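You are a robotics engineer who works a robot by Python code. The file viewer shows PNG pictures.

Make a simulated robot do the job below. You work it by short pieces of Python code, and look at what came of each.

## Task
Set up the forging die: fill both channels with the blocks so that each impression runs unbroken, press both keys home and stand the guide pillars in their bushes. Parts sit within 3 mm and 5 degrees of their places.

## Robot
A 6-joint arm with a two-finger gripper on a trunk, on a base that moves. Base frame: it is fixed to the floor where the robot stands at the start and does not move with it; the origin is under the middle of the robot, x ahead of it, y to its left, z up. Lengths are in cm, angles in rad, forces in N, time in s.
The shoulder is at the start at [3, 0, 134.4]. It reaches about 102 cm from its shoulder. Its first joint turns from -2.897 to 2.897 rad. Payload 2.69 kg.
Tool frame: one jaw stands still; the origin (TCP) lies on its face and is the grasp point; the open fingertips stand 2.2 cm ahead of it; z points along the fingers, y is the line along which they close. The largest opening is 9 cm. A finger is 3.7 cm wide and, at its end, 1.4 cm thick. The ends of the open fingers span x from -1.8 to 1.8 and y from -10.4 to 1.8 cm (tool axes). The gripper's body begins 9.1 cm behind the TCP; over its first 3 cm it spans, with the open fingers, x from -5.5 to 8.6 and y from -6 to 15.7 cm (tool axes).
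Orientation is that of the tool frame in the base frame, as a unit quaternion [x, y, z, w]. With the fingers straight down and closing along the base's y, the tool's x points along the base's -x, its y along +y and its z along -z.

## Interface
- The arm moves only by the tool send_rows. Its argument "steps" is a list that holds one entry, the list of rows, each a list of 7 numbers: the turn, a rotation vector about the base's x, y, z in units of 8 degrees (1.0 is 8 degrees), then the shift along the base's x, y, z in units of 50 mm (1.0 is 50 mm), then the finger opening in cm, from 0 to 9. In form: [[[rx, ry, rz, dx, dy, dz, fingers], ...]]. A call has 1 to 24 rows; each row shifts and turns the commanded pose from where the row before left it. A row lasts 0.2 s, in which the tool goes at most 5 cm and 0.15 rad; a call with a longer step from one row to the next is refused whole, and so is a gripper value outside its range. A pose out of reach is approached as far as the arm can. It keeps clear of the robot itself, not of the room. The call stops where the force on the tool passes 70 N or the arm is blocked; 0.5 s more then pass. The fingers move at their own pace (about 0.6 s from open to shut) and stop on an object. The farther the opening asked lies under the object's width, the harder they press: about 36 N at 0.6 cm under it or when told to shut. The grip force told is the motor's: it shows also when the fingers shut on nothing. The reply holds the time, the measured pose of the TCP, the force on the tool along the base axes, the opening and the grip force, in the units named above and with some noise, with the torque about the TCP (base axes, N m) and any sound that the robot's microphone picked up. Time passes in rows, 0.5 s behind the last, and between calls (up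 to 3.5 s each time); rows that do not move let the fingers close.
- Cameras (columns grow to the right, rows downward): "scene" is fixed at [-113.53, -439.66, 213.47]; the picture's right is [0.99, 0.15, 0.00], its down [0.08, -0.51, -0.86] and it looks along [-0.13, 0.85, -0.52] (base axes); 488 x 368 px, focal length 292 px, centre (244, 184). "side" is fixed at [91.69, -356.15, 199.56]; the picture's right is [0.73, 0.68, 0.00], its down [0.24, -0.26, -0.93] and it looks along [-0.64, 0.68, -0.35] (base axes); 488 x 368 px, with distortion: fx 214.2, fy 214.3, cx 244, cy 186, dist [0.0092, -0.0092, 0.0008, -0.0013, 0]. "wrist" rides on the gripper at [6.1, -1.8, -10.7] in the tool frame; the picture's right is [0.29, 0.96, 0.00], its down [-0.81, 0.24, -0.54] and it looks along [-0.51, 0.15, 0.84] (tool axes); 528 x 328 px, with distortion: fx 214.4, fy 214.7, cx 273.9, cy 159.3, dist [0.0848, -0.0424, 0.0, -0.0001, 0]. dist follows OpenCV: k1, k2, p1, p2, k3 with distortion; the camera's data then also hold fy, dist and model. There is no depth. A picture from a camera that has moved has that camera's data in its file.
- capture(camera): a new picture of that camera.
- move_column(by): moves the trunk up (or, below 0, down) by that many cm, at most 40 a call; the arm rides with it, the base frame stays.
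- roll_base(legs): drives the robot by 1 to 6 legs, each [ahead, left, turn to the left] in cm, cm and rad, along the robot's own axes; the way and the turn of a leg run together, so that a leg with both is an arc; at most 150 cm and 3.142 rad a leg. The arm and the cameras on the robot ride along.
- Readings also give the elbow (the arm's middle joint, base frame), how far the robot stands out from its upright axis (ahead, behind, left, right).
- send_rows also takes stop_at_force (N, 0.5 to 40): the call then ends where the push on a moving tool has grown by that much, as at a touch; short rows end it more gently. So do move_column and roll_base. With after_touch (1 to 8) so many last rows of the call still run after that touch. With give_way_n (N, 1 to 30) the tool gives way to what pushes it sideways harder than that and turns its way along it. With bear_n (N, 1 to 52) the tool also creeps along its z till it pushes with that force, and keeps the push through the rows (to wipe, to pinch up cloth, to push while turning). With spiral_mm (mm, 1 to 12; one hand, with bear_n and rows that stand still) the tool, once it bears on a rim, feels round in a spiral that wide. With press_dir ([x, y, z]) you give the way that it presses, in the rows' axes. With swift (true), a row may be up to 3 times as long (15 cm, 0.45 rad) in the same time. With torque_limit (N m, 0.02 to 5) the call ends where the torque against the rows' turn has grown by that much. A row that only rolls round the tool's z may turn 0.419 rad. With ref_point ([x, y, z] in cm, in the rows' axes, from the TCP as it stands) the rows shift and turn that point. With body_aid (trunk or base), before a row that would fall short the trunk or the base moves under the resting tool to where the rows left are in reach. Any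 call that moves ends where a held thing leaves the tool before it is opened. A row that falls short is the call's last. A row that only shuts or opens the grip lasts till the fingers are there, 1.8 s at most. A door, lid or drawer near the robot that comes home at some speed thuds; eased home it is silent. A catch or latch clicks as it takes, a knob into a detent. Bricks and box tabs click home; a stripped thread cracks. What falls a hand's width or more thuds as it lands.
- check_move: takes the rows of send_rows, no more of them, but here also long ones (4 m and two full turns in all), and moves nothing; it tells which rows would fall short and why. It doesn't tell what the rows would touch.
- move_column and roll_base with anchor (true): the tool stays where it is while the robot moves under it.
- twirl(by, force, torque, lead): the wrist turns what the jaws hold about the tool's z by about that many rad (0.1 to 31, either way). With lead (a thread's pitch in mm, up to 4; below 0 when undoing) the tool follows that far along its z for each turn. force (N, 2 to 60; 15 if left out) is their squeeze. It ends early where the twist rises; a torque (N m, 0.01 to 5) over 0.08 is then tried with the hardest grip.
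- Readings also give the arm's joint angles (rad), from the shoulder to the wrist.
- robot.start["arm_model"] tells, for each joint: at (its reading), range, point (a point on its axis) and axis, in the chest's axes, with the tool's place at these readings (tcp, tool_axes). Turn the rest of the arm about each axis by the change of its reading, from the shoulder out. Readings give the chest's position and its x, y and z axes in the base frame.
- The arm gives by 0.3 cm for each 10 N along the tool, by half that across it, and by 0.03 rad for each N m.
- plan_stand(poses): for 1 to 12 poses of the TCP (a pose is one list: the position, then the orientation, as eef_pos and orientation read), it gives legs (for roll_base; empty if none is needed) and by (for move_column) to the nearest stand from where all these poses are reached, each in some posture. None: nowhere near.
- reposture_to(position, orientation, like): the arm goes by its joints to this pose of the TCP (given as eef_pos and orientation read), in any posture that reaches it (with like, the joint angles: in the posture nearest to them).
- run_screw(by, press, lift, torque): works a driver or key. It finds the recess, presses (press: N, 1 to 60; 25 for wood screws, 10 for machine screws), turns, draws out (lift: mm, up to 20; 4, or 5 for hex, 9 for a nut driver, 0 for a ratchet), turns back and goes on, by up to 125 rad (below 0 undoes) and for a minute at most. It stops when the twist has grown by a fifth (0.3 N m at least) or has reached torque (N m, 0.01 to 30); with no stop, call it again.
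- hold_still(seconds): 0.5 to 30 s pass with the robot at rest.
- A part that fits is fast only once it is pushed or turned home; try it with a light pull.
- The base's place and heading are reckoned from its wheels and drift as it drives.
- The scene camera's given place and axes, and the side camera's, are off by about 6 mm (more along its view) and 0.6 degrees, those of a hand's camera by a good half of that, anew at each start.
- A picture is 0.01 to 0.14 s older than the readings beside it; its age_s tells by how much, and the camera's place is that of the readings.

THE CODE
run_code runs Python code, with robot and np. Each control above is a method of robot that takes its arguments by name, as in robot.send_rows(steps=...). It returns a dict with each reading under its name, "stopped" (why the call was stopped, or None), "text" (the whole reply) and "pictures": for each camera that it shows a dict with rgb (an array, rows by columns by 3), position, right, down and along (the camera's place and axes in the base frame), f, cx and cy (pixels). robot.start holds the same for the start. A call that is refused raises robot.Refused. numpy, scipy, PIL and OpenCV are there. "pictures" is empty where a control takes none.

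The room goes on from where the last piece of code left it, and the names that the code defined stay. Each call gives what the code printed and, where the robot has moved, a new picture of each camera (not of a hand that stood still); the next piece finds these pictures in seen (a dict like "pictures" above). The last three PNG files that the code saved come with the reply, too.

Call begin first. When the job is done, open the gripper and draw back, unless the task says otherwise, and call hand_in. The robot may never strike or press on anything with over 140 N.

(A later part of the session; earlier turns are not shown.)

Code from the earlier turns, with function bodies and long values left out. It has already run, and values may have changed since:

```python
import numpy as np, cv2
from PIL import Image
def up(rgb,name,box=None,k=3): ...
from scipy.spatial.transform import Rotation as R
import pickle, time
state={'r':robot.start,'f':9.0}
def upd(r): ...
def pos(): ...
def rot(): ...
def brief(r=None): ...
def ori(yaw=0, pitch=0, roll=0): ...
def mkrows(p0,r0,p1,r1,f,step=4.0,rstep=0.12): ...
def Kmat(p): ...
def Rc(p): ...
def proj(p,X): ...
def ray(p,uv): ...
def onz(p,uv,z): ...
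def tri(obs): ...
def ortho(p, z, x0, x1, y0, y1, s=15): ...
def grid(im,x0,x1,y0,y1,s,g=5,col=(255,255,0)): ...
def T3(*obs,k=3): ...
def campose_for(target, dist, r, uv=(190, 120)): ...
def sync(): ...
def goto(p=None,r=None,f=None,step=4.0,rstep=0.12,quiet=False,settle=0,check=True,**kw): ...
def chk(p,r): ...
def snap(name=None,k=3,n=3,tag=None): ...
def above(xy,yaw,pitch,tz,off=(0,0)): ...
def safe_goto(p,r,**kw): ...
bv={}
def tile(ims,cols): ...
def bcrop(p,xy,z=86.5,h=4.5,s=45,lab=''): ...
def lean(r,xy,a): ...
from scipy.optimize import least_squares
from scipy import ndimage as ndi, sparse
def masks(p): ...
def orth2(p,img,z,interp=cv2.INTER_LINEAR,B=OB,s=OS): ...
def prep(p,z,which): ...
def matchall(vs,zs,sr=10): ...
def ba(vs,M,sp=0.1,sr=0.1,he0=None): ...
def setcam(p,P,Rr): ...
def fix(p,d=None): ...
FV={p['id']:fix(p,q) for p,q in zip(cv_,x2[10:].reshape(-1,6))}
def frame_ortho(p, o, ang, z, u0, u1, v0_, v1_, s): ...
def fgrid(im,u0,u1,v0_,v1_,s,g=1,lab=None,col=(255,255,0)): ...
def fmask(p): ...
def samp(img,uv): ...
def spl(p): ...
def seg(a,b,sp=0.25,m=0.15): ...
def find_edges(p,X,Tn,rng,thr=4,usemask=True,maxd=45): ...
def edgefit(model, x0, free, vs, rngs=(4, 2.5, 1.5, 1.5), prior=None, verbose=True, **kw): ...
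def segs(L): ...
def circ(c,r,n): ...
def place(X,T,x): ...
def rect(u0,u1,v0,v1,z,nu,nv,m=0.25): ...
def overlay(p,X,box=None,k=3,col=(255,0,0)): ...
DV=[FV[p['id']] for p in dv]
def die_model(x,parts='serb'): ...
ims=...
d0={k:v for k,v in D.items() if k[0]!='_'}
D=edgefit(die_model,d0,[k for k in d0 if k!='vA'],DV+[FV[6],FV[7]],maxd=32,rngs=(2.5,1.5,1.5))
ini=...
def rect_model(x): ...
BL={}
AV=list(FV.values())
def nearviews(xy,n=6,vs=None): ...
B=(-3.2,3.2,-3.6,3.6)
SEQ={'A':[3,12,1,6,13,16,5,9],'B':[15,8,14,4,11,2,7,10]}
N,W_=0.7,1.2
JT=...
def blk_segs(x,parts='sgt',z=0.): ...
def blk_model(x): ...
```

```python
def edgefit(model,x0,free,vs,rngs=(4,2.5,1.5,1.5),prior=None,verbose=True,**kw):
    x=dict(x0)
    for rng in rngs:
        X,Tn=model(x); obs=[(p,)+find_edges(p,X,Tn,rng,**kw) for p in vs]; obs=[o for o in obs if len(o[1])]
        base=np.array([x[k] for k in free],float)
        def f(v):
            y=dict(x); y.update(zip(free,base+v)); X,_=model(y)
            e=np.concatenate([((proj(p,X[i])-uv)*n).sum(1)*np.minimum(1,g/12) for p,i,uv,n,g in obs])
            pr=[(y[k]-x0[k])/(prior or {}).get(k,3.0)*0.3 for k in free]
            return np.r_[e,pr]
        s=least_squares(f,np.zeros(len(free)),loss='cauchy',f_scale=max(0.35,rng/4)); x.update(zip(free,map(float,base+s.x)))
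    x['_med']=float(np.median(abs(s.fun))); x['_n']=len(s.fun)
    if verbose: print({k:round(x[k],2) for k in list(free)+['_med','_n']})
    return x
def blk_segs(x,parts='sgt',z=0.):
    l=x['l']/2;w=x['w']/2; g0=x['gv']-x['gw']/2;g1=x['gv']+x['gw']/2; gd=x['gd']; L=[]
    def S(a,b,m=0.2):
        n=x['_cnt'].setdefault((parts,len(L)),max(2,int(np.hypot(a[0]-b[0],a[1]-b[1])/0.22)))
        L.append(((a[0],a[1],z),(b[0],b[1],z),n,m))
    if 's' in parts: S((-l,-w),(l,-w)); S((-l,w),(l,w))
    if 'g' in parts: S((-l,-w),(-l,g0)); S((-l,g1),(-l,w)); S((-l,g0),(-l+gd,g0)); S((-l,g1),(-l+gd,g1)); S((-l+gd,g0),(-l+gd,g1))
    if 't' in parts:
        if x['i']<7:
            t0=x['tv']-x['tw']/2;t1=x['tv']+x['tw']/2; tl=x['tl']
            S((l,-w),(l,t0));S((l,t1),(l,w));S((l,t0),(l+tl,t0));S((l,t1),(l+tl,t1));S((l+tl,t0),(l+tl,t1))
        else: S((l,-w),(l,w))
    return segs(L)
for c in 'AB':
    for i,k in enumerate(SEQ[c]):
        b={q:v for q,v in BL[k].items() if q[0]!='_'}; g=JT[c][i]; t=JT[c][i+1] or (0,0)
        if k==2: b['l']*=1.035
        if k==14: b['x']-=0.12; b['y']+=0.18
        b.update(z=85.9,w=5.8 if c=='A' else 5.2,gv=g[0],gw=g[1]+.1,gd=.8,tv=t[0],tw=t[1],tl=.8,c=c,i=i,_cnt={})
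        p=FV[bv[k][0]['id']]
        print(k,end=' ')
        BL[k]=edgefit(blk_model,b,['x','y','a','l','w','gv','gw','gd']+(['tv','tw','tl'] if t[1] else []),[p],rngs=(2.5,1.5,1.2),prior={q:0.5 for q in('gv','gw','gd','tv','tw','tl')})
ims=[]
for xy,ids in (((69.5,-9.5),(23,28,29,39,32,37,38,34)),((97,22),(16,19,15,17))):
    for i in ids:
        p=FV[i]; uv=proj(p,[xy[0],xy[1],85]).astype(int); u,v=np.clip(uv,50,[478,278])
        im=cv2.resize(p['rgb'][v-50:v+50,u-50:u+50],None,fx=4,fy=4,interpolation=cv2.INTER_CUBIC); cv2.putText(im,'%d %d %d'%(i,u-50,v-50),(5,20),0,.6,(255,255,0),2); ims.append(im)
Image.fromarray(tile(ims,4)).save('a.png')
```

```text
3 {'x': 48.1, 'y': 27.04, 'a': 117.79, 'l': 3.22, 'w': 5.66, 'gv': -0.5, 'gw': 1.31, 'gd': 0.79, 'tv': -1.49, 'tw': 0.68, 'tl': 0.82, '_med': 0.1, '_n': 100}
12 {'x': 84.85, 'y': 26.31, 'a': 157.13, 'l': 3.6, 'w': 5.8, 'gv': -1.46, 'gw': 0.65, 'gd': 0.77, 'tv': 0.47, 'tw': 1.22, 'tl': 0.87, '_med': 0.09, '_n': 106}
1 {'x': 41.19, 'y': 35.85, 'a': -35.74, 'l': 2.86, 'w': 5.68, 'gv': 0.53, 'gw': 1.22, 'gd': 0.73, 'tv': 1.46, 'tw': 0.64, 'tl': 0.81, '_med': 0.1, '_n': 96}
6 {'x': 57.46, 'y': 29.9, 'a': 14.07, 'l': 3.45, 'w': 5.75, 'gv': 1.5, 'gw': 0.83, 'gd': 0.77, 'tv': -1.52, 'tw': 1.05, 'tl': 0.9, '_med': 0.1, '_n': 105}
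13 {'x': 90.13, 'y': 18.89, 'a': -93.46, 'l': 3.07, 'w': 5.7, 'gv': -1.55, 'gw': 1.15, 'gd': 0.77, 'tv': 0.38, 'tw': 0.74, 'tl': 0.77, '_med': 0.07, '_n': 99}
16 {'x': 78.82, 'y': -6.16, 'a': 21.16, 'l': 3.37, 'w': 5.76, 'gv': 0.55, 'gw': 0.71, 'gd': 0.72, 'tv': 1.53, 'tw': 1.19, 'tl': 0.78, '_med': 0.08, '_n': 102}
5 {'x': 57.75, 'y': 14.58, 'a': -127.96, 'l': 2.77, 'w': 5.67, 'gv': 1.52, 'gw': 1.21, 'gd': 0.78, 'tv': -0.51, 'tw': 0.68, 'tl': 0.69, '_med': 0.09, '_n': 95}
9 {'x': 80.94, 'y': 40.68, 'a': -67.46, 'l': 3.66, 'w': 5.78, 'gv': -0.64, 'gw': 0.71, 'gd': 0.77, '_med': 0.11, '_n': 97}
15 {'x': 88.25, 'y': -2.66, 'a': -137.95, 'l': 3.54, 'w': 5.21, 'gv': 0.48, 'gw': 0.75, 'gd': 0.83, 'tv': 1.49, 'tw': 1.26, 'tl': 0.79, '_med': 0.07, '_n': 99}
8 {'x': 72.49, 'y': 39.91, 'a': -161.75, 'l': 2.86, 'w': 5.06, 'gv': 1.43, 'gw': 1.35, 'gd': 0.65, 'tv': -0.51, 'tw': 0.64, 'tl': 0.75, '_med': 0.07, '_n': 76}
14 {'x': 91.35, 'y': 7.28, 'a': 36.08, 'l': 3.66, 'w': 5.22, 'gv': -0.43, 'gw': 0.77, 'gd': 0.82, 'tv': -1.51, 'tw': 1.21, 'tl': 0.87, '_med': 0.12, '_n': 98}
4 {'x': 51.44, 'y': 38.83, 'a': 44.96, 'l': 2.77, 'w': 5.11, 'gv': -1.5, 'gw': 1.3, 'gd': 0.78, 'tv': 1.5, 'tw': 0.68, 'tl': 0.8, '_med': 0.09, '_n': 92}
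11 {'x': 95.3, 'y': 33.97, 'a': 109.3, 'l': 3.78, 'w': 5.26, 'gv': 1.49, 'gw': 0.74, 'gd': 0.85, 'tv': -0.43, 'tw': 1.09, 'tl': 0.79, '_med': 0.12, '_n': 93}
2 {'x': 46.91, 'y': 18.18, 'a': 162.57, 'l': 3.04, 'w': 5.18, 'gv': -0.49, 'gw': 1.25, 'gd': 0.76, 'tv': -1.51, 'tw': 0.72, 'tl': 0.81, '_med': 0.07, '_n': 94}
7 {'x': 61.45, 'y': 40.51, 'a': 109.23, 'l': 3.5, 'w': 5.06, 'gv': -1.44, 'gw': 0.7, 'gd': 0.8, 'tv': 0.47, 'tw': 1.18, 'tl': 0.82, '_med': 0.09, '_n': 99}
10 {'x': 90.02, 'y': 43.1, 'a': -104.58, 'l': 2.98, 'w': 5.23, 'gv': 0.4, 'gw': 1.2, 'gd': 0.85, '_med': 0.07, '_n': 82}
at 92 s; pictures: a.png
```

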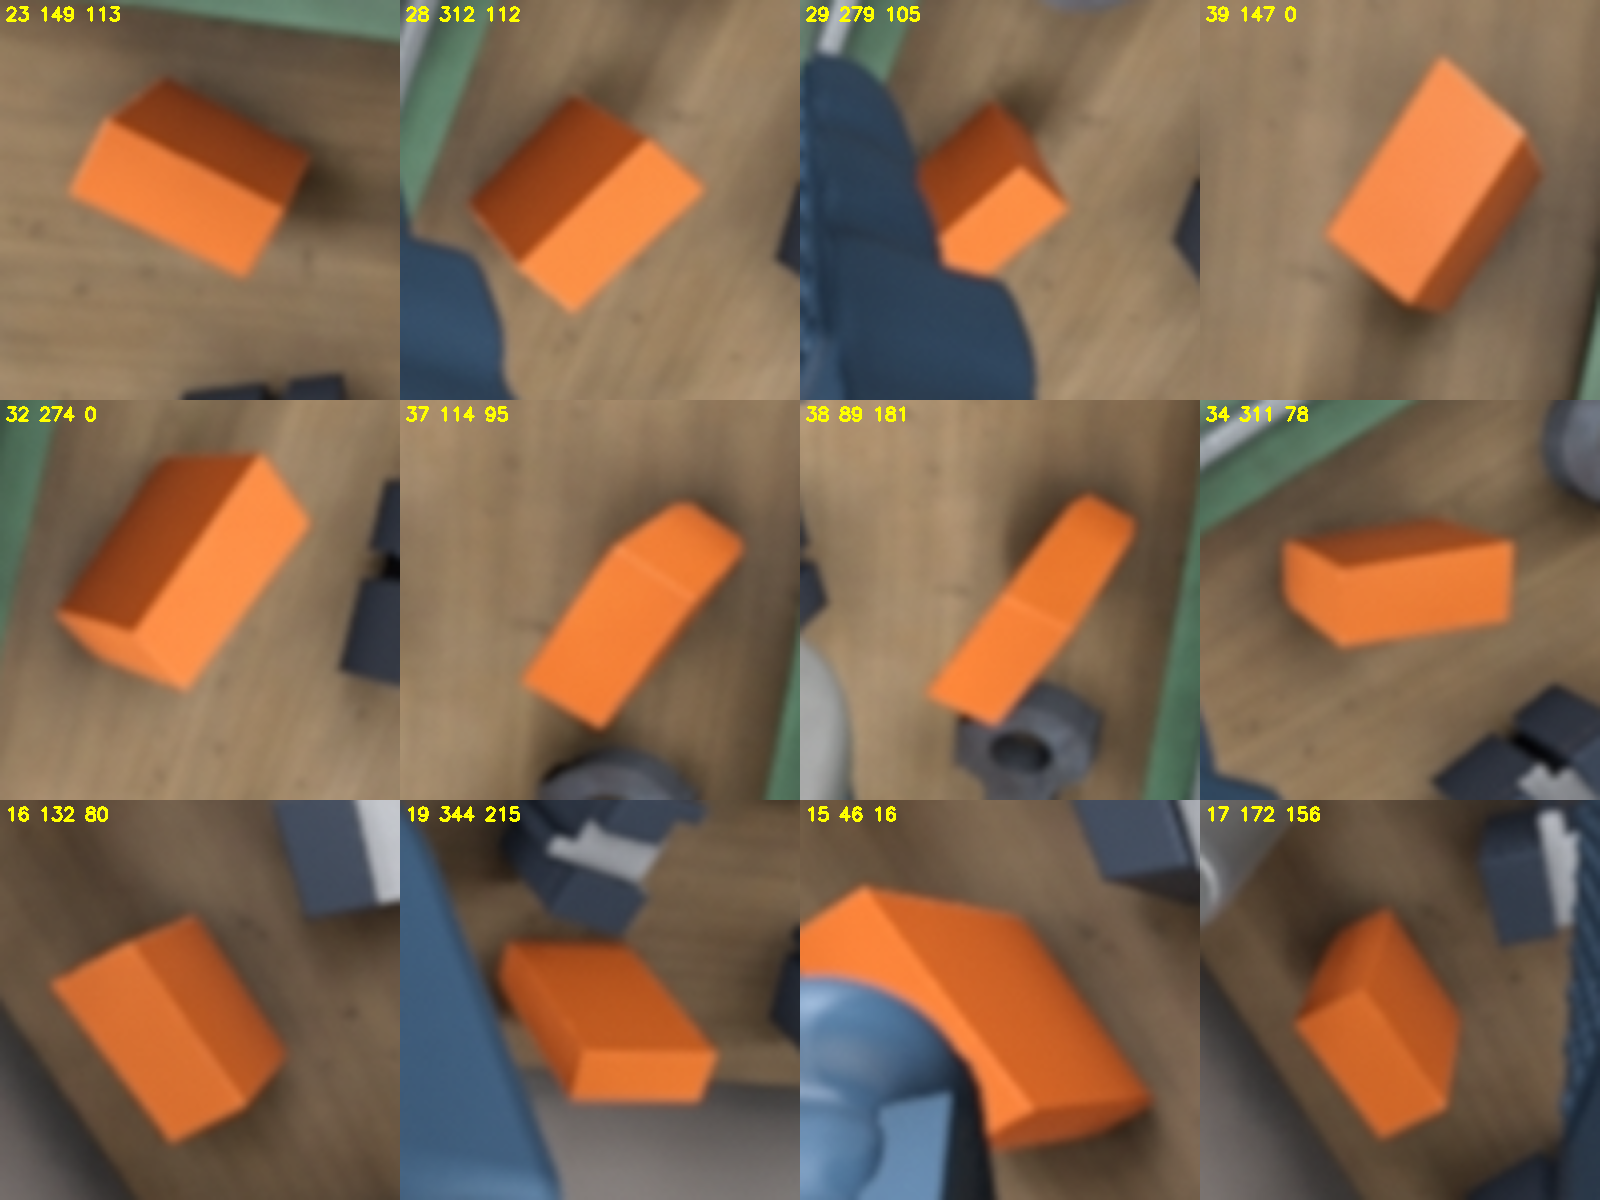

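```python
def px(i,u0,v0,x,y): return (FV[i],np.array([u0+(x%400+.5)/4-.5,v0+(y%400+.5)/4-.5]))
def TT(*o):
    X,e=tri(o); print(X,np.array(e).tolist()); return X
# key 1 top corners
a=TT(px(23,149,113,70,192),px(28,312,112,574,313),px(39,147,0,1443,57))
b=TT(px(23,149,113,106,121),px(28,312,112,519,262),px(39,147,0,1524,131))
c=TT(px(23,149,113,283,207),px(28,312,112,649,138),px(39,147,0,1412,305))
d=TT(px(23,149,113,246,279),px(28,312,112,704,190),px(39,147,0,1326,234))
print(np.linalg.norm(a-b),np.linalg.norm(b-c))
e=TT(px(23,149,113,167,77),px(28,312,112,470,202),px(39,147,0,1543,175))
f_=TT(px(23,149,113,311,157),px(28,312,112,575,96))
a2=TT(px(16,132,80,52,985),px(19,344,215,571,1101),px(17,172,156,1296,1025))
b2=TT(px(16,132,80,133,941),px(19,344,215,582,1048),px(17,172,156,1362,986))
c2=TT(px(16,132,80,245,1106),px(19,344,215,717,1052),px(17,172,156,1448,1107))
d2=TT(px(16,132,80,172,1143),px(19,344,215,700,1102),px(17,172,156,1383,1139))
print(np.linalg.norm(a2-b2),np.linalg.norm(b2-c2))
TT(px(16,132,80,195,916),px(19,344,215,507,943),px(17,172,156,1390,908))
def P3(i,x,y): return (FV[i],(np.array([x,y])+.5)/3-.5)
pl2=TT(P3(16,228,108),P3(22,532,902))
pl1=TT(P3(22,356,478),(FV[19],np.array([356,167.])))
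print(onz(FV[20],np.array([[550,10],[566,495],[570,900]])/3,81.9),onz(FV[22],np.array([[320,822],[1190,856]])/3,81.9))
```

```text
[ 68.81 -12.36  87.7 ] [[-0.4, 0.1], [-0.0, -0.3], [0.0, 0.1]]
[ 66.76 -11.82  87.26] [[0.5, -0.2], [-0.3, 0.7], [-0.4, 0.4]]
[67.85 -7.01 87.65] [[0.1, 0.2], [-0.2, 0.1], [0.1, 0.0]]
[70.23 -7.64 87.54] [[-0.5, -0.4], [0.2, -0.3], [-0.3, 0.1]]
2.1704422298225348 4.937058952801717
[ 66.69 -11.71  82.6 ] [[-0.0, 0.1], [-0.2, 0.1], [-0.1, 0.2]]
[68.27 -7.03 82.12] [[-0.4, -0.1], [0.2, -0.4]]
[99.4  20.28 87.56] [[-0.2, -0.0], [0.3, -0.2], [-0.3, -0.1]]
[97.16 19.71 87.33] [[-0.3, -0.1], [-0.1, -0.1], [0.2, 0.2]]
[96.01 24.58 87.49] [[0.4, -0.1], [0.0, 0.0], [-0.3, 0.1]]
[98.27 25.08 87.6 ] [[-0.1, -0.1], [0.1, -0.1], [-0.2, 0.0]]
2.3274643444502536 5.014010950986343
[97.36 19.73 82.04] [[-0.0, -0.2], [0.3, -0.3], [-0.5, 0.1]]
[98.29 13.06 92.51] [[-0.4, -0.4], [0.2, -0.1]]
[80.93  4.75 92.85] [[0.1, -0.8], [-0.1, 0.8]]
[[102.14  33.08  81.9 ]
 [ 99.34  52.69  81.9 ]
 [ 94.81  83.6   81.9 ]] [[107.62  -0.75  81.9 ]
 [ 99.34  52.8   81.9 ]]
at 92 s; pictures: none, as the robot has not moved
```

```python
def key_pts(x):
    w=x['w']/2; t=x['t']/2; z=x['z']; zb=x['zb']; b0=-x['b0'];b1=x['b1']; wb=x['wb']/2
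    top=np.array([(-t,-w,z),(t,-w,z),(t,w,z),(-t,w,z)]); bot=np.array([(b0,-wb,zb),(b1,-wb,zb),(b1,wb,zb),(b0,wb,zb)])
    return top,bot
def key_edges(x,cam=None,vis=None):
    top,bot=key_pts(x); L=[]
    for i in range(4):
        j=(i+1)%4; L.append((top[i],top[j],10,.25))
        if vis[i]: L.append((bot[i],bot[j],8,.25))
        if vis[i] or vis[i-1]: L.append((top[i],bot[i],10,.3))
    return place(*segs(L),x)
def key_vis(x,p):
    top,bot=key_pts(x); top=place(top,top,x)[0]; bot=place(bot,bot,x)[0]; v=[]
    for i in range(4):
        j=(i+1)%4; n=np.cross(bot[i]-top[i],top[j]-top[i]); n/=np.linalg.norm(n); v.append(n@(p['position']-top[i])>1.0)
    return v
def multifit(mk,x0,free,vs,rngs=(3,2,1.5,1.2),prior=None,verbose=True,**kw):
    # mk(x,p)-> model function for that view
    x=dict(x0)
    for rng in rngs:
        obs=[]
        for p in vs:
            m=mk(x,p); X,T=m(x)
            if len(X)==0: continue
            o=find_edges(p,X,T,rng,**kw)
            if len(o[0]): obs.append((m,p)+o)
        base=np.array([x[k] for k in free],float)
        def f(v):
            y=dict(x); y.update(zip(free,base+v))
            return np.r_[np.concatenate([((proj(p,m(y)[0][i])-uv)*n).sum(1)*np.minimum(1,g/12) for m,p,i,uv,n,g in obs]),[(y[k]-x0[k])/(prior or {}).get(k,3.0)*0.3 for k in free]]
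        s=least_squares(f,np.zeros(len(free)),loss='cauchy',f_scale=max(0.35,rng/4)); x.update(zip(free,map(float,base+s.x)))
    x['_med']=float(np.median(abs(s.fun))); x['_n']=len(s.fun)
    if verbose: print({k:round(x[k],2) for k in list(free)+['_med','_n']})
    return x
mkkey=lambda x,p:(lambda y,v=key_vis(x,p):key_edges(y,vis=v))
K1=multifit(mkkey,dict(x=68.4,y=-9.7,a=-13,w=5,t=2.3,z=87.55,zb=81.9,b0=.9,b1=.9,wb=5),['x','y','a','w','t','z','b0','b1','wb'],[FV[i] for i in (23,28,39,32,37,38,34,30,36,24)])
K2=multifit(mkkey,dict(x=97.7,y=22.4,a=13,w=5,t=2.3,z=87.55,zb=81.9,b0=.9,b1=.9,wb=5),['x','y','a','w','t','z','b0','b1','wb'],[FV[i] for i in (15,16,17,18,19)])
ims=[]
for i in (37,38,32,39):
    p=FV[i]; uv=proj(p,[68.4,-9.7,85]).astype(int); u,v=np.clip(uv,50,[478,278])
    ims.append(overlay(p,key_edges(K1,vis=key_vis(K1,p))[0],(u-50,v-50,u+50,v+50),4,(0,0,255)))
# end stop
L=[]
for c in 'AB':
    vc=D['v'+c]; L+=[((29.5,vc-3,85),(29.5,vc+3,85),14,0),((29.5,vc-3.4,87.64),(29.5,vc+3.4,87.64),14,0),((29.5,vc-D['h'+c],85),(29.5,vc-D['h'+c],87.64),6,0),((29.5,vc+D['h'+c],85),(29.5,vc+D['h'+c],87.64),6,0)]
X=place(*segs(L),D)[0]
for i in (27,30,34,35):
    p=FV[i]; uv=proj(p,X.mean(0)).astype(int); u,v=np.clip(uv,50,[478,278])
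    ims.append(overlay(p,X,(u-50,v-50,u+50,v+50),4))
Image.fromarray(tile(ims,4)).save('a.png')
```

```text
{'x': 68.43, 'y': -9.72, 'a': -15.64, 'w': 5.0, 't': 2.41, 'z': 87.51, 'b0': 1.0, 'b1': 1.25, 'wb': 4.94, '_med': 0.2, '_n': 672}
{'x': 97.71, 'y': 22.39, 'a': 13.19, 'w': 5.02, 't': 2.46, 'z': 87.5, 'b0': 0.89, 'b1': 1.16, 'wb': 5.01, '_med': 0.15, '_n': 287}
at 92 s; pictures: a.png
```

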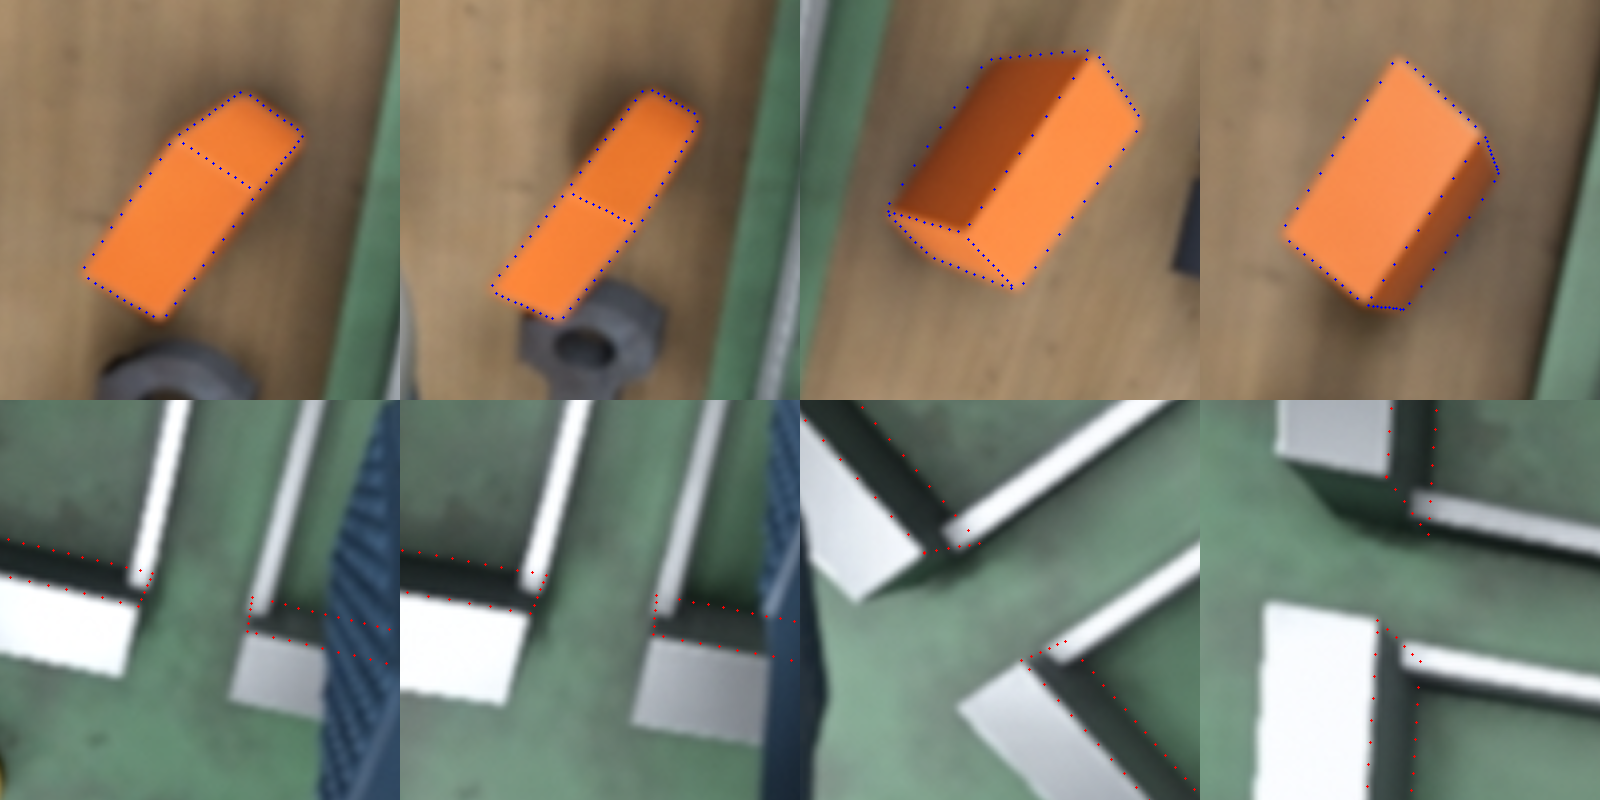

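```python
def look(n=2,tag=None):
    p=fix(snap(n=n,tag=tag)); FV[p['id']]=p; return p
def uv_(a): a=np.radians(a); return np.array([np.cos(a),np.sin(a),0]),np.array([-np.sin(a),np.cos(a),0])
def wrap(a): return (a+180)%360-180
def yawof(r): y=r.apply([0,1,0]); return np.degrees(np.arctan2(-y[0],y[1]))
def cyaw(): return yawof(state['cr'])
def j7(xy,yaw):
    sh=np.array(state['r']['chest position'][:2])+[2.7,0]; d=np.array(xy[:2])-sh
    return np.degrees(np.arctan2(d[1],d[0]))-yaw
def travel(P,yaw,f=None,pitch=0,settle=2,**kw):
    # straight move, turning the way that keeps the last joint in range
    if f is not None: state['f']=f
    P=np.array(P,float); y0=cyaw(); y0=y0+360*round(j7(state['cp'],y0)/360); y1=yaw+360*round(j7(P,yaw)/360)
    n=int(max(1,np.ceil(np.linalg.norm(P-state['cp'])/4),np.ceil(abs(y1-y0)/6.8)))
    tilt0=ori(y0).inv()*state['cr']; tilt1=ori(y1).inv()*ori(y1,pitch)
    n=max(n,int(np.ceil((abs(y1-y0)+np.degrees((tilt0.inv()*tilt1).magnitude()))/7.5)))
    rows=[];pp=state['cp'];rr=state['cr']
    for i in range(1,n+1):
        s_=i/n; p=state['cp']+(P-state['cp'])*s_; r=ori(y0+(y1-y0)*s_)*tilt0*R.from_rotvec((tilt0.inv()*tilt1).as_rotvec()*s_)
        rows.append(list(map(float,list(np.degrees((r*rr.inv()).as_rotvec())/8)+list((p-pp)/5)+[state['f']]))); pp,rr=p,r
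    rows+=[[0,0,0,0,0,0,state['f']]]*settle
    for i in range(0,len(rows),24):
        ch=rows[i:i+24]; t=robot.check_move(steps=[ch])['text']
        if t!='every row is in reach':
            if i: sync()
            raise RuntimeError(t)
        res=upd(robot.send_rows(steps=[ch],**kw))
        if res['stopped']: sync(); raise RuntimeError(res['text'])
    state['cp']=P; state['cr']=rr
    e=pos()-P
    if np.linalg.norm(e)>0.6: print('travel err',e)
    return res
def grasp_pose(b,flip=False,gap=0.0,off=None,z=85.6):
    U,V=uv_(b['a'])
    if off is None: off=max(0.2,1.85-b['l']/2+0.15) if b['i']>0 else max(0.5,1.85-b['l']/2+0.35)
    s_=-1 if flip else 1
    return np.array([b['x'],b['y'],z])+U*off+V*s_*(b['w']/2+gap), b['a']+(180 if flip else 0)
def crop_over(p,X,k=6,m=14,col=(255,0,0)):
    uv=proj(p,X); uv=uv[(uv[:,0]>0)&(uv[:,0]<528)&(uv[:,1]>0)&(uv[:,1]<328)]
    lo=np.maximum(uv.min(0)-m,0).astype(int); hi=np.minimum(uv.max(0)+m,[528,328]).astype(int)
    return overlay(p,X,(lo[0],lo[1],hi[0],hi[1]),k,col)
for c in 'AB':
    for k in SEQ[c]:
        b=BL[k]; i=b['i']; g=JT[c][i]; t=JT[c][i+1] or (0,0)
        b.update(w=5.75 if c=='A' else 5.17,gv=g[0],gw=g[1]+.06,gd=.78,tv=t[0],tw=t[1]-.02,tl=.8)
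b=BL[3]; P,yaw=grasp_pose(b,gap=0.4)
travel([58,20,100],100,f=7.5)
travel(P+[0,0,7],yaw)
p=look(); b2=edgefit(blk_model,b,['x','y','a'],[p],rngs=(4,2,1.5))
print(b['x'],b['y'],b['a'],p['TP'],state['cp'])
Image.fromarray(overlay(p,blk_model(b2)[0])).save('a.png')
```

```text
{'x': 48.03, 'y': 27.07, 'a': 118.28, '_med': 0.31, '_n': 79}
48.09741006792859 27.038565689135723 117.79294431014011 [44.84 25.76 92.36] [44.93 26.03 92.6 ]
at 97 s; pictures: scene, wrist, side, a.png
```

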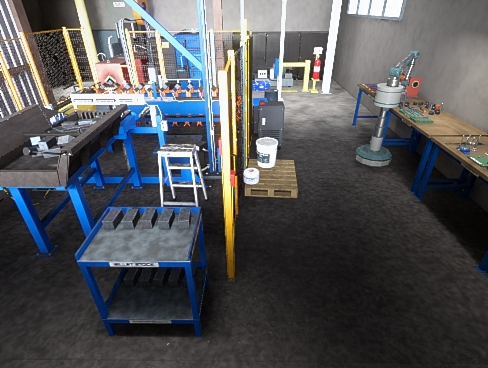

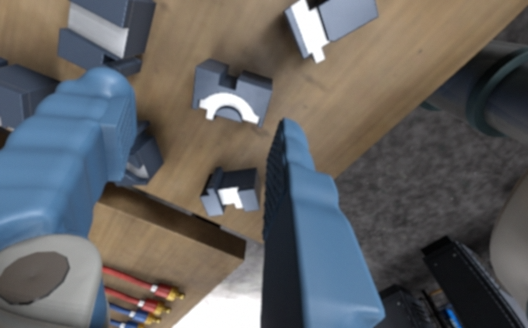

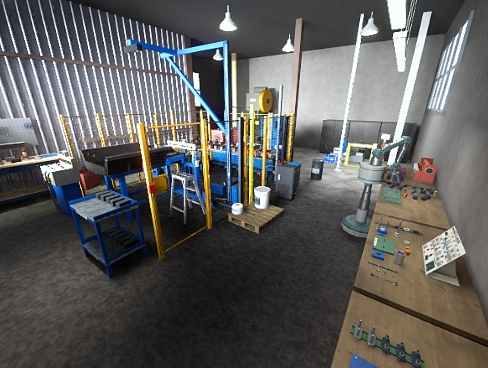

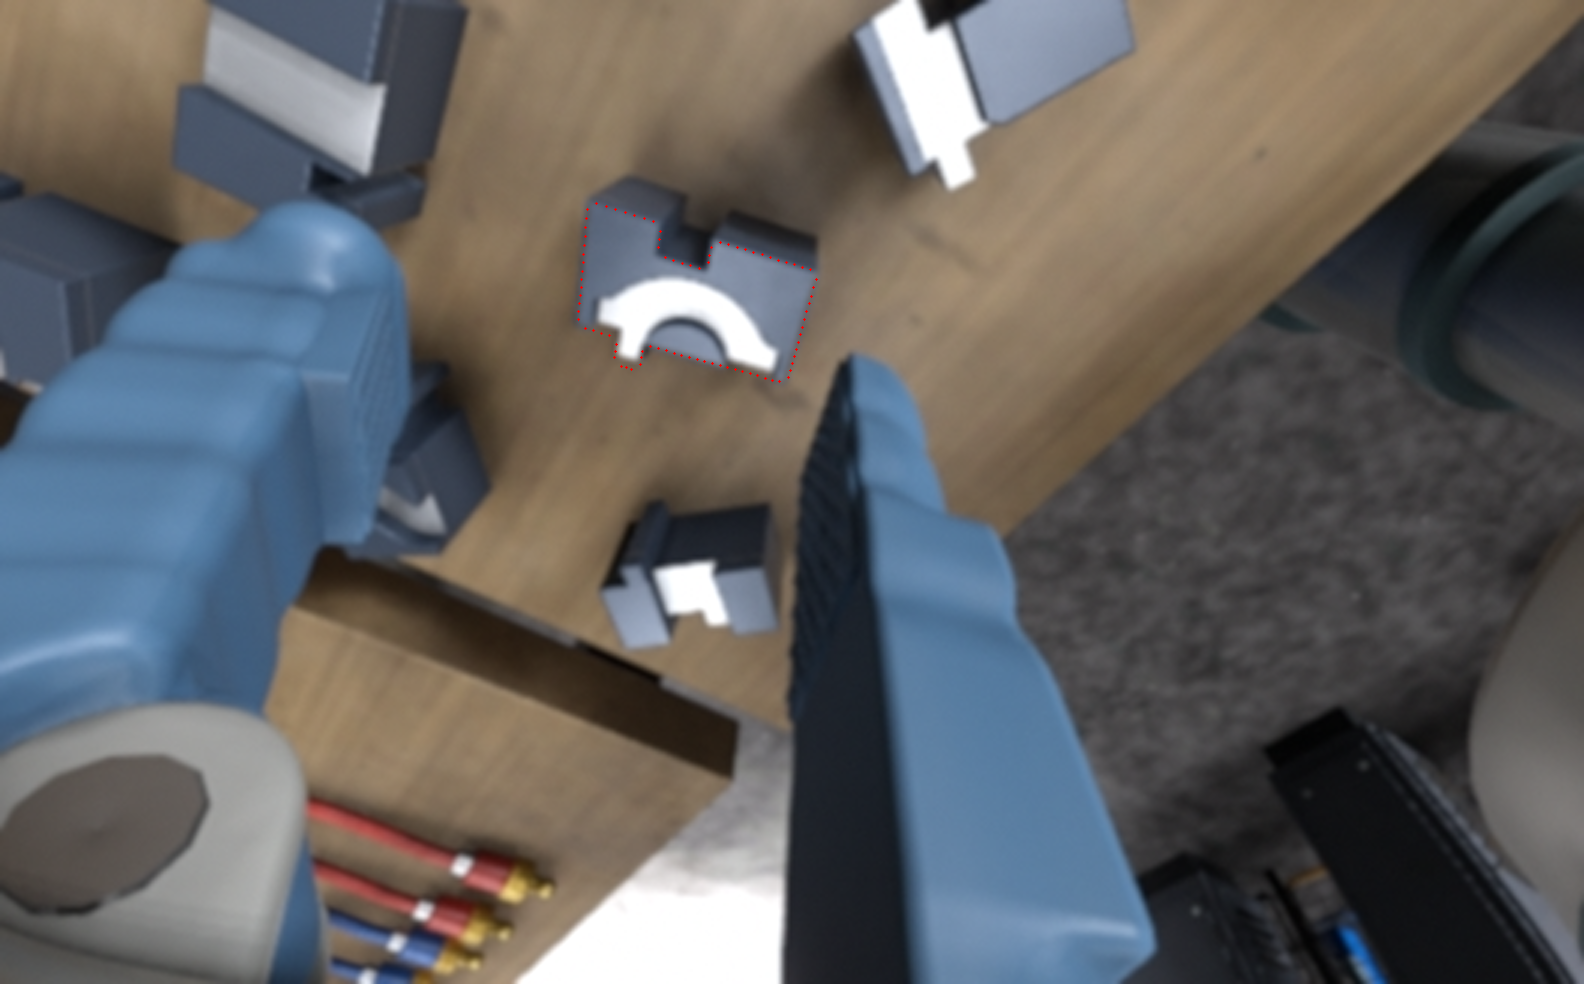

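```python
HS=20; HB=(-3.2,3.2,-3.6,3.6)
def outline(b):
    l=b['l']/2;w=b['w']/2; g0=b['gv']-b['gw']/2;g1=b['gv']+b['gw']/2; gd=b['gd']
    o=[(-l,-w),(l,-w)]
    if b['i']<7:
        t0=b['tv']-b['tw']/2;t1=b['tv']+b['tw']/2; o+=[(l,t0),(l+b['tl'],t0),(l+b['tl'],t1),(l,t1)]
    o+=[(l,w),(-l,w),(-l,g1),(-l+gd,g1),(-l+gd,g0),(-l,g0)]
    return np.array(o)
IMP={}
for k,b in BL.items():
    im=frame_ortho(FV[bv[k][0]['id']],(b['x'],b['y']),b['a'],85.7,*HB,HS)[...,0].astype(float)
    ins=np.zeros(im.shape,np.uint8); o=outline(b); cv2.fillPoly(ins,[np.round(np.c_[(o[:,0]-HB[0])*HS,(HB[3]-o[:,1])*HS]*16).astype(np.int32)],1,shift=4)
    er=cv2.erode(ins,np.ones((5,5)))>0
    thr=(np.percentile(im[er],30)+np.percentile(im[er],92))/2
    m=(im>thr); idx=ndi.distance_transform_edt(~er,return_distances=False,return_indices=True); IMP[k]=m[idx[0],idx[1]]
    b['k']=k
DEP=0.4
def imp_at(k,uv):
    return IMP[k][np.clip(np.round((HB[3]-uv[...,1])*HS).astype(int),0,143),np.clip(np.round((uv[...,0]-HB[0])*HS).astype(int),0,127)]
def inside(b,uv,m=0.0):
    u=uv[...,0];v=uv[...,1]; l=b['l']/2
    r=(abs(u)<l-m)&(abs(v)<b['w']/2-m)&~((u<-l+b['gd']+m)&(abs(v-b['gv'])<b['gw']/2+m))
    if b['i']<7: r|=(u>0)&(u<l+b['tl']-m)&(abs(v-b['tv'])<b['tw']/2-m)
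    return r
def bT(b):
    r=R.from_euler('ZYX',[b['a'],b.get('pi',0),b.get('ro',0)],degrees=True); return r,np.array([b['x'],b['y'],b['z']])
def occluded(b,Xw,cam):
    r,t=bT(b); X=r.inv().apply(Xw-t); c=r.inv().apply(cam-t); d=c-X; d/=np.linalg.norm(d,axis=1,keepdims=True)
    Q=X[:,None]+d[:,None]*np.arange(0.1,9,0.07)[None,:,None]
    return (inside(b,Q,0.015)&(Q[...,2]<-0.03-DEP*imp_at(b['k'],Q))&(Q[...,2]>-4)).any(1)
def bsamples(b,bottom=True,vert=True,dep=None):
    # list of (edge idx, frac, z, kind)
    o=outline(b); n=len(o); S=[]; dep=DEP if dep is None else dep
    for i in range(n):
        a,c=o[i],o[(i+1)%n]; L=np.linalg.norm(c-a); m=max(2,int(L/0.18)); t=(c-a)/L
        for s_ in np.linspace(0.17,L-0.17,m):
            q=a+t*s_; im=imp_at(b['k'],np.array([q-t*.18,q,q+t*.18]))
            if im.all() or not im.any(): S.append((i,s_/L,-dep*im[1],0))
            if bottom: S.append((i,s_/L,-4,1))
        if vert:
            for z in np.linspace(-0.7,-3.6,6): S.append((i,0,z,2))
    return np.array(S)
def bpts(b,S):
    o=outline(b); i=S[:,0].astype(int); a=o[i]; c=o[(i+1)%len(o)]
    X=np.c_[a+(c-a)*S[:,1:2],S[:,2]]; T=np.c_[c-a,0*S[:,0]]; T/=np.linalg.norm(T,axis=1,keepdims=True); T[S[:,3]==2]=[0,0,1]
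    r,t=bT(b); return r.apply(X)+t,r.apply(T)
def mkblk(others=(),bottom=True,vert=True,sel=None):
    def mk(x,p):
        S=bsamples(x,bottom,vert); X,T=bpts(x,S); keep=~occluded(x,X,p['position'])
        # drop lower edges that show too close to the top outline
        uv=proj(p,X); top=uv[(S[:,3]==0)&keep]
        if len(top):
            dmin=np.linalg.norm(uv[:,None]-top[None],axis=-1).min(1); keep&=(S[:,3]==0)|(dmin>4)
        for o in others: keep&=~occluded(o,X,p['position'])
        if sel is not None: keep&=sel(S,X)
        S=S[keep]
        return lambda y: bpts(y,S)
    return mk
for dep in (0.3,0.4,0.5,0.6):
    DEP=dep; b2=multifit(mkblk(),BL[3],['x','y','a','z'],[p],rngs=(3,2,1.5))
DEP=0.4
ims=[crop_over(p,mkblk()(b2,p)(b2)[0])]
Image.fromarray(ims[0]).save('a.png')
Image.fromarray(tile([np.repeat((IMP[k]*200).astype(np.uint8)[...,None],3,-1) for k in sorted(IMP)],8)).save('b.png')
```

```text
{'x': 48.05, 'y': 27.16, 'a': 117.82, 'z': 85.59, '_med': 0.22, '_n': 162}
{'x': 48.05, 'y': 27.16, 'a': 117.77, 'z': 85.59, '_med': 0.22, '_n': 162}
{'x': 48.06, 'y': 27.15, 'a': 117.82, 'z': 85.64, '_med': 0.17, '_n': 162}
{'x': 48.06, 'y': 27.14, 'a': 117.79, 'z': 85.71, '_med': 0.22, '_n': 161}
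at 97 s; pictures: a.png, b.png
```

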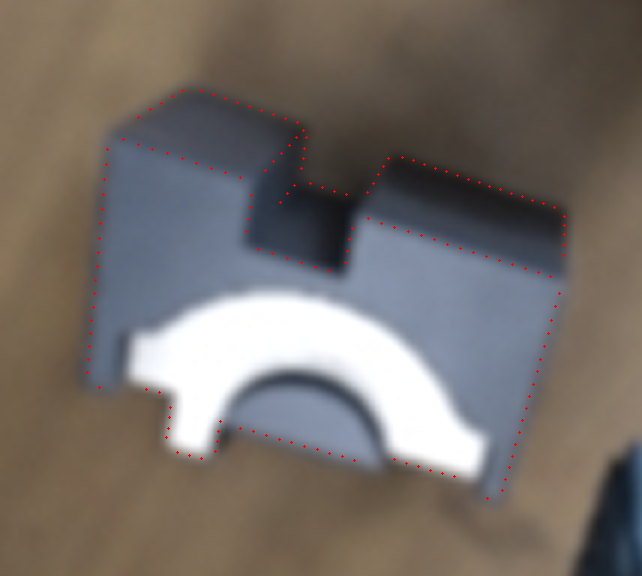

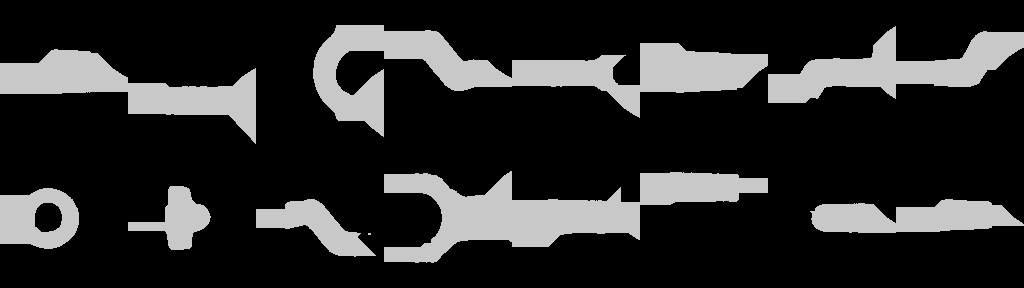

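```python
DEP=0.5
AV=[FV[i] for i in sorted(FV)]
t=time.time()
for c in 'AB':
    for k in SEQ[c]:
        b=BL[k]; vs=nearviews((b['x'],b['y']),7); oth=[o for q,o in BL.items() if q!=k and np.hypot(o['x']-b['x'],o['y']-b['y'])<14]
        print(k,len(vs),end=' ')
        BL[k]=multifit(mkblk(oth),b,['x','y','a','z','l','w','gw']+(['tw','tl'] if b['i']<7 else []),vs,rngs=(2,1.3),prior=dict(z=0.1,gw=.2,tw=.2,tl=.2),maxd=34)
    print(sum(BL[k]['l'] for k in SEQ[c]),np.mean([BL[k]['w'] for k in SEQ[c]]))
print(time.time()-t)
```

```text
3 4 {'x': 48.09, 'y': 27.05, 'a': 117.77, 'z': 85.92, 'l': 3.19, 'w': 5.72, 'gw': 1.3, 'tw': 0.65, 'tl': 0.81, '_med': 0.25, '_n': 550}
12 7 {'x': 84.94, 'y': 26.3, 'a': 156.98, 'z': 85.84, 'l': 3.73, 'w': 5.83, 'gw': 0.7, 'tw': 1.24, 'tl': 0.73, '_med': 0.22, '_n': 400}
1 4 {'x': 41.19, 'y': 35.83, 'a': -35.9, 'z': 85.9, 'l': 2.88, 'w': 5.69, 'gw': 1.34, 'tw': 0.67, 'tl': 0.82, '_med': 0.25, '_n': 548}
6 7 {'x': 57.43, 'y': 29.9, 'a': 14.21, 'z': 85.9, 'l': 3.52, 'w': 5.77, 'gw': 0.8, 'tw': 1.16, 'tl': 0.85, '_med': 0.26, '_n': 801}
13 3 {'x': 90.13, 'y': 18.9, 'a': -93.5, 'z': 85.75, 'l': 3.1, 'w': 5.73, 'gw': 1.19, 'tw': 0.77, 'tl': 0.79, '_med': 0.1, '_n': 135}
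16 7 {'x': 78.86, 'y': -6.13, 'a': 21.57, 'z': 85.83, 'l': 3.48, 'w': 5.77, 'gw': 0.71, 'tw': 1.19, 'tl': 0.84, '_med': 0.23, '_n': 473}
5 5 {'x': 57.74, 'y': 14.56, 'a': -127.98, 'z': 85.89, 'l': 2.77, 'w': 5.76, 'gw': 1.25, 'tw': 0.68, 'tl': 0.85, '_med': 0.26, '_n': 426}
9 7 {'x': 80.89, 'y': 40.66, 'a': -66.82, 'z': 85.93, 'l': 3.71, 'w': 5.75, 'gw': 0.74, '_med': 0.19, '_n': 608}
26.385973994302123 5.752144609750014
15 7 {'x': 88.25, 'y': -2.64, 'a': -137.82, 'z': 85.96, 'l': 3.51, 'w': 5.18, 'gw': 0.74, 'tw': 1.24, 'tl': 0.81, '_med': 0.16, '_n': 197}
8 7 {'x': 72.56, 'y': 39.98, 'a': -160.28, 'z': 85.95, 'l': 2.91, 'w': 5.16, 'gw': 1.27, 'tw': 0.7, 'tl': 0.81, '_med': 0.27, '_n': 919}
14 3 {'x': 91.36, 'y': 7.3, 'a': 35.41, 'z': 85.88, 'l': 3.67, 'w': 5.21, 'gw': 0.8, 'tw': 1.21, 'tl': 0.86, '_med': 0.11, '_n': 116}
4 5 {'x': 51.45, 'y': 38.81, 'a': 45.53, 'z': 85.94, 'l': 2.81, 'w': 5.16, 'gw': 1.27, 'tw': 0.68, 'tl': 0.81, '_med': 0.24, '_n': 622}
11 7 {'x': 95.33, 'y': 33.98, 'a': 108.85, 'z': 85.92, 'l': 3.73, 'w': 5.18, 'gw': 0.74, 'tw': 1.28, 'tl': 0.81, '_med': 0.23, '_n': 685}
2 3 {'x': 46.93, 'y': 18.17, 'a': 161.92, 'z': 85.85, 'l': 3.07, 'w': 5.2, 'gw': 1.26, 'tw': 0.68, 'tl': 0.83, '_med': 0.15, '_n': 220}
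7 7 {'x': 61.47, 'y': 40.55, 'a': 109.43, 'z': 85.92, 'l': 3.55, 'w': 5.18, 'gw': 0.84, 'tw': 1.14, 'tl': 0.79, '_med': 0.3, '_n': 805}
10 6 {'x': 90.01, 'y': 43.04, 'a': -104.58, 'z': 85.93, 'l': 3.09, 'w': 5.17, 'gw': 1.32, '_med': 0.18, '_n': 542}
26.332031736185723 5.17969240743588
10.15395450592041
at 97 s; pictures: none, as the robot has not moved
```

```python
def rel(d,dr=None,**kw):
    r=state['cr'] if dr is None else dr*state['cr']
    return goto(state['cp']+np.array(d,float),r,check=False,**kw)
b=BL[3]; p=look(); b2=multifit(mkblk(),b,['x','y','a'],[p],rngs=(3,2,1.5))
P,yaw=grasp_pose(b2,gap=0.35)
d=P-p['TP']; print(d)
rel([d[0],d[1],-3],quiet=True)
rel([0,0,d[2]+3],step=1,stop_at_force=6,settle=2)
p=look(); b3=multifit(mkblk(),b,['x','y','a','z'],[p],rngs=(4,2,1.5))
def intool(b,p):
    r,t=bT(b); return p['TR'].inv().apply(t-p['TP']), (ori(0).inv().inv()*p['TR'].inv()*r).as_euler('ZYX',degrees=True)
print(intool(b3,p))
Image.fromarray(overlay(p,mkblk()(b3,p)(b3)[0])).save('a.png')
```

```text
{'x': 48.07, 'y': 27.06, 'a': 117.83, '_med': 0.18, '_n': 162}
[ 0.11  0.34 -6.76]
pos [44.95 26.18 85.82] err [-0.08 -0.19 -0.02] rerr [0.08 0.35 0.2 ] F [-0.2, 0.1, 0.6] T [-0.02, 0.0, 0.02] w 7.48 g 0.0 stop None
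{'x': 48.14, 'y': 27.02, 'a': 117.66, 'z': 86.07, '_med': 0.23, '_n': 143}
(array([ 0.78, -3.13, -0.28]), array([-0.24,  0.26, -0.26]))
at 101 s; pictures: scene, wrist, side, a.png
```

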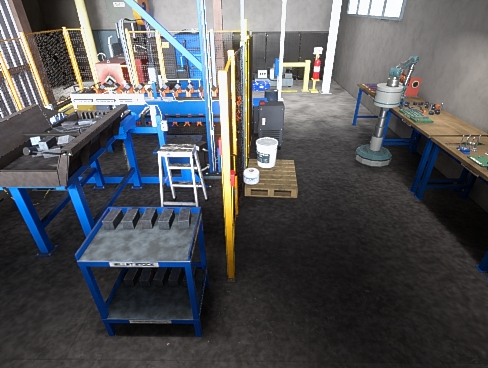

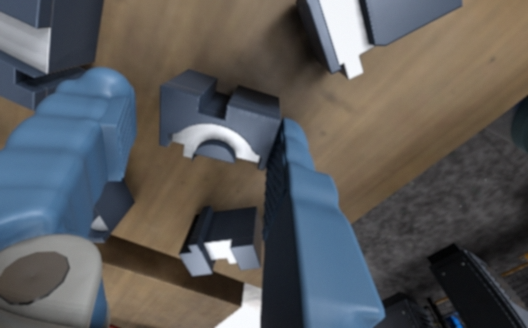

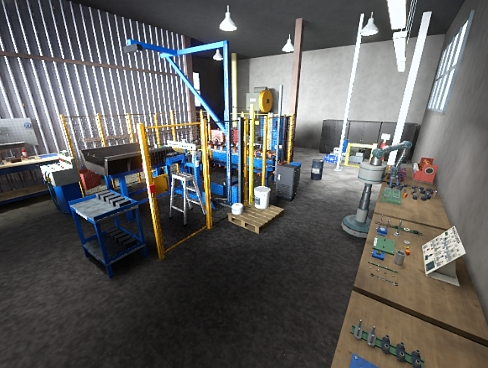

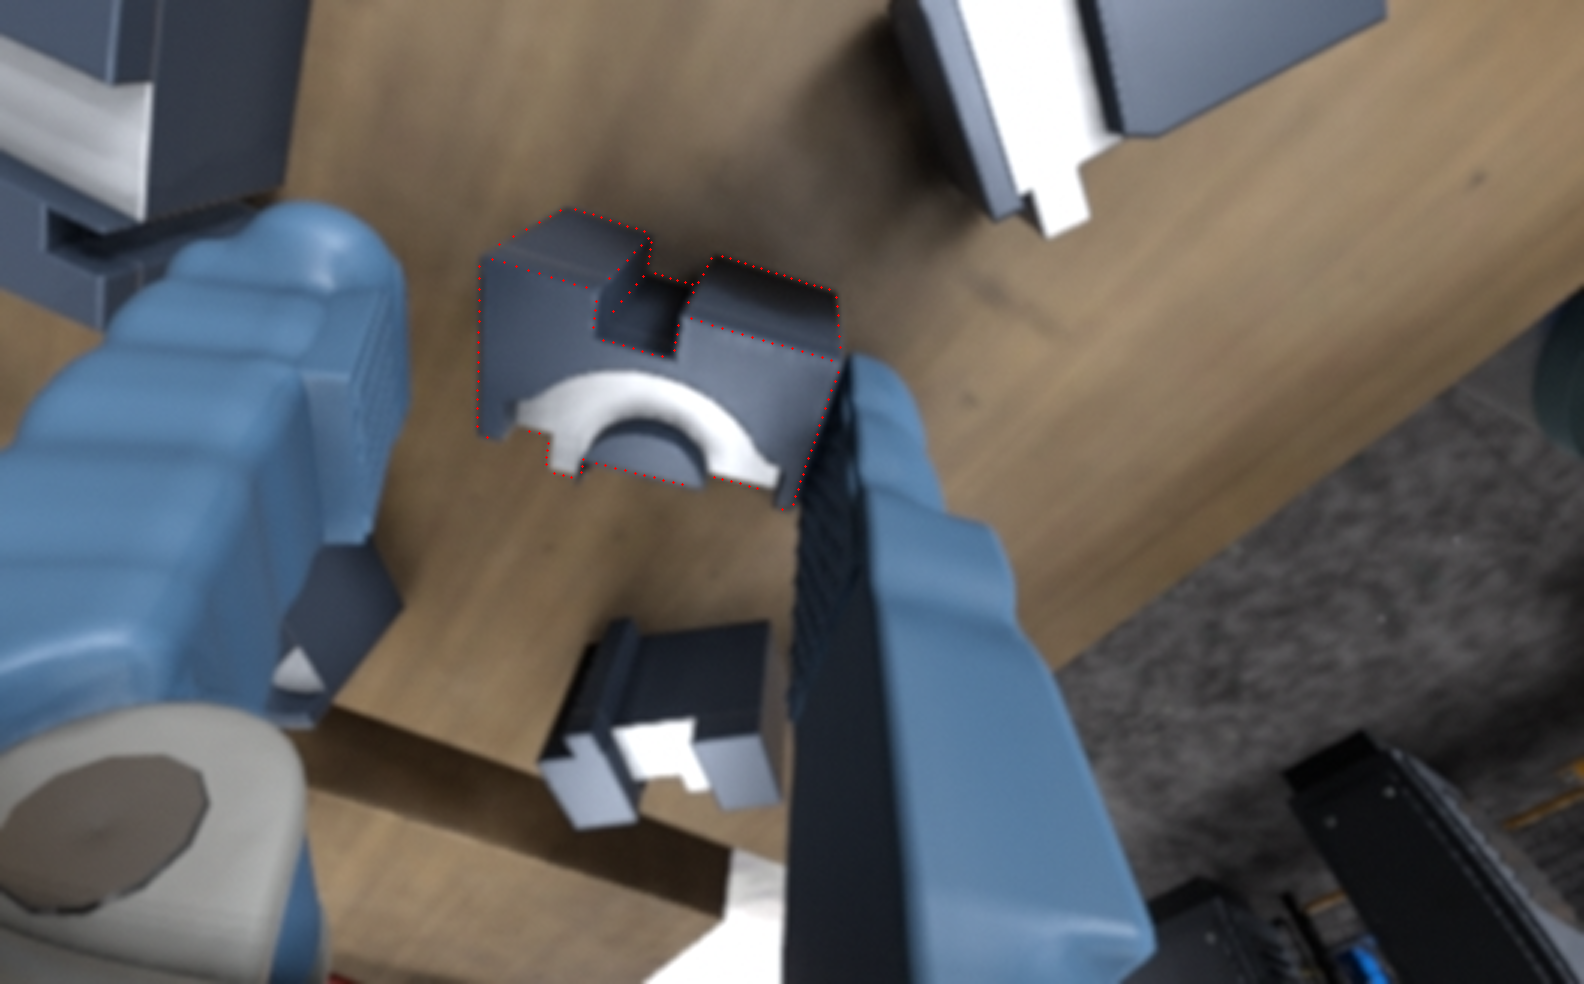

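```python
U,V=uv_(b3['a'])
rel(-V*0.17-[0,0,0.1],settle=1)
r=rel([0,0,0],f=6.2,settle=1)
r=rel([0,0,0],f=4.9,settle=3)
p=look(); b4=multifit(mkblk(),b3,['x','y','a','z','pi','ro'],[p],rngs=(4,2,1.5)) if b3.update(pi=0,ro=0) is None else None
print(intool(b4,p))
Image.fromarray(overlay(p,mkblk()(b4,p)(b4)[0])).save('a.png')
```

```text
pos [45.21 26.47 85.8 ] err [0.03 0.02 0.06] rerr [0.08 0.35 0.2 ] F [0.1, -0.2, 0.9] T [-0.02, 0.0, -0.02] w 7.48 g 0.1 stop None
pos [45.24 26.49 85.77] err [0.06 0.04 0.03] rerr [ 0.08  0.35 -0.05] F [0.2, -0.3, -1.0] T [-0.03, -0.01, -0.02] w 6.19 g 0.0 stop None
pos [45.26 26.49 85.76] err [0.08 0.04 0.02] rerr [0.18 0.29 0.1 ] F [0.4, 0.4, 0.6] T [0.06, -0.06, 0.0] w 5.85 g 34.1 stop None
{'x': 48.13, 'y': 27.09, 'a': 118.07, 'z': 85.96, 'pi': -0.01, 'ro': -0.2, '_med': 0.18, '_n': 122}
(array([ 0.76, -2.91, -0.26]), array([ 0.15,  0.14, -0.4 ]))
at 104 s; pictures: scene, wrist, side, a.png
```

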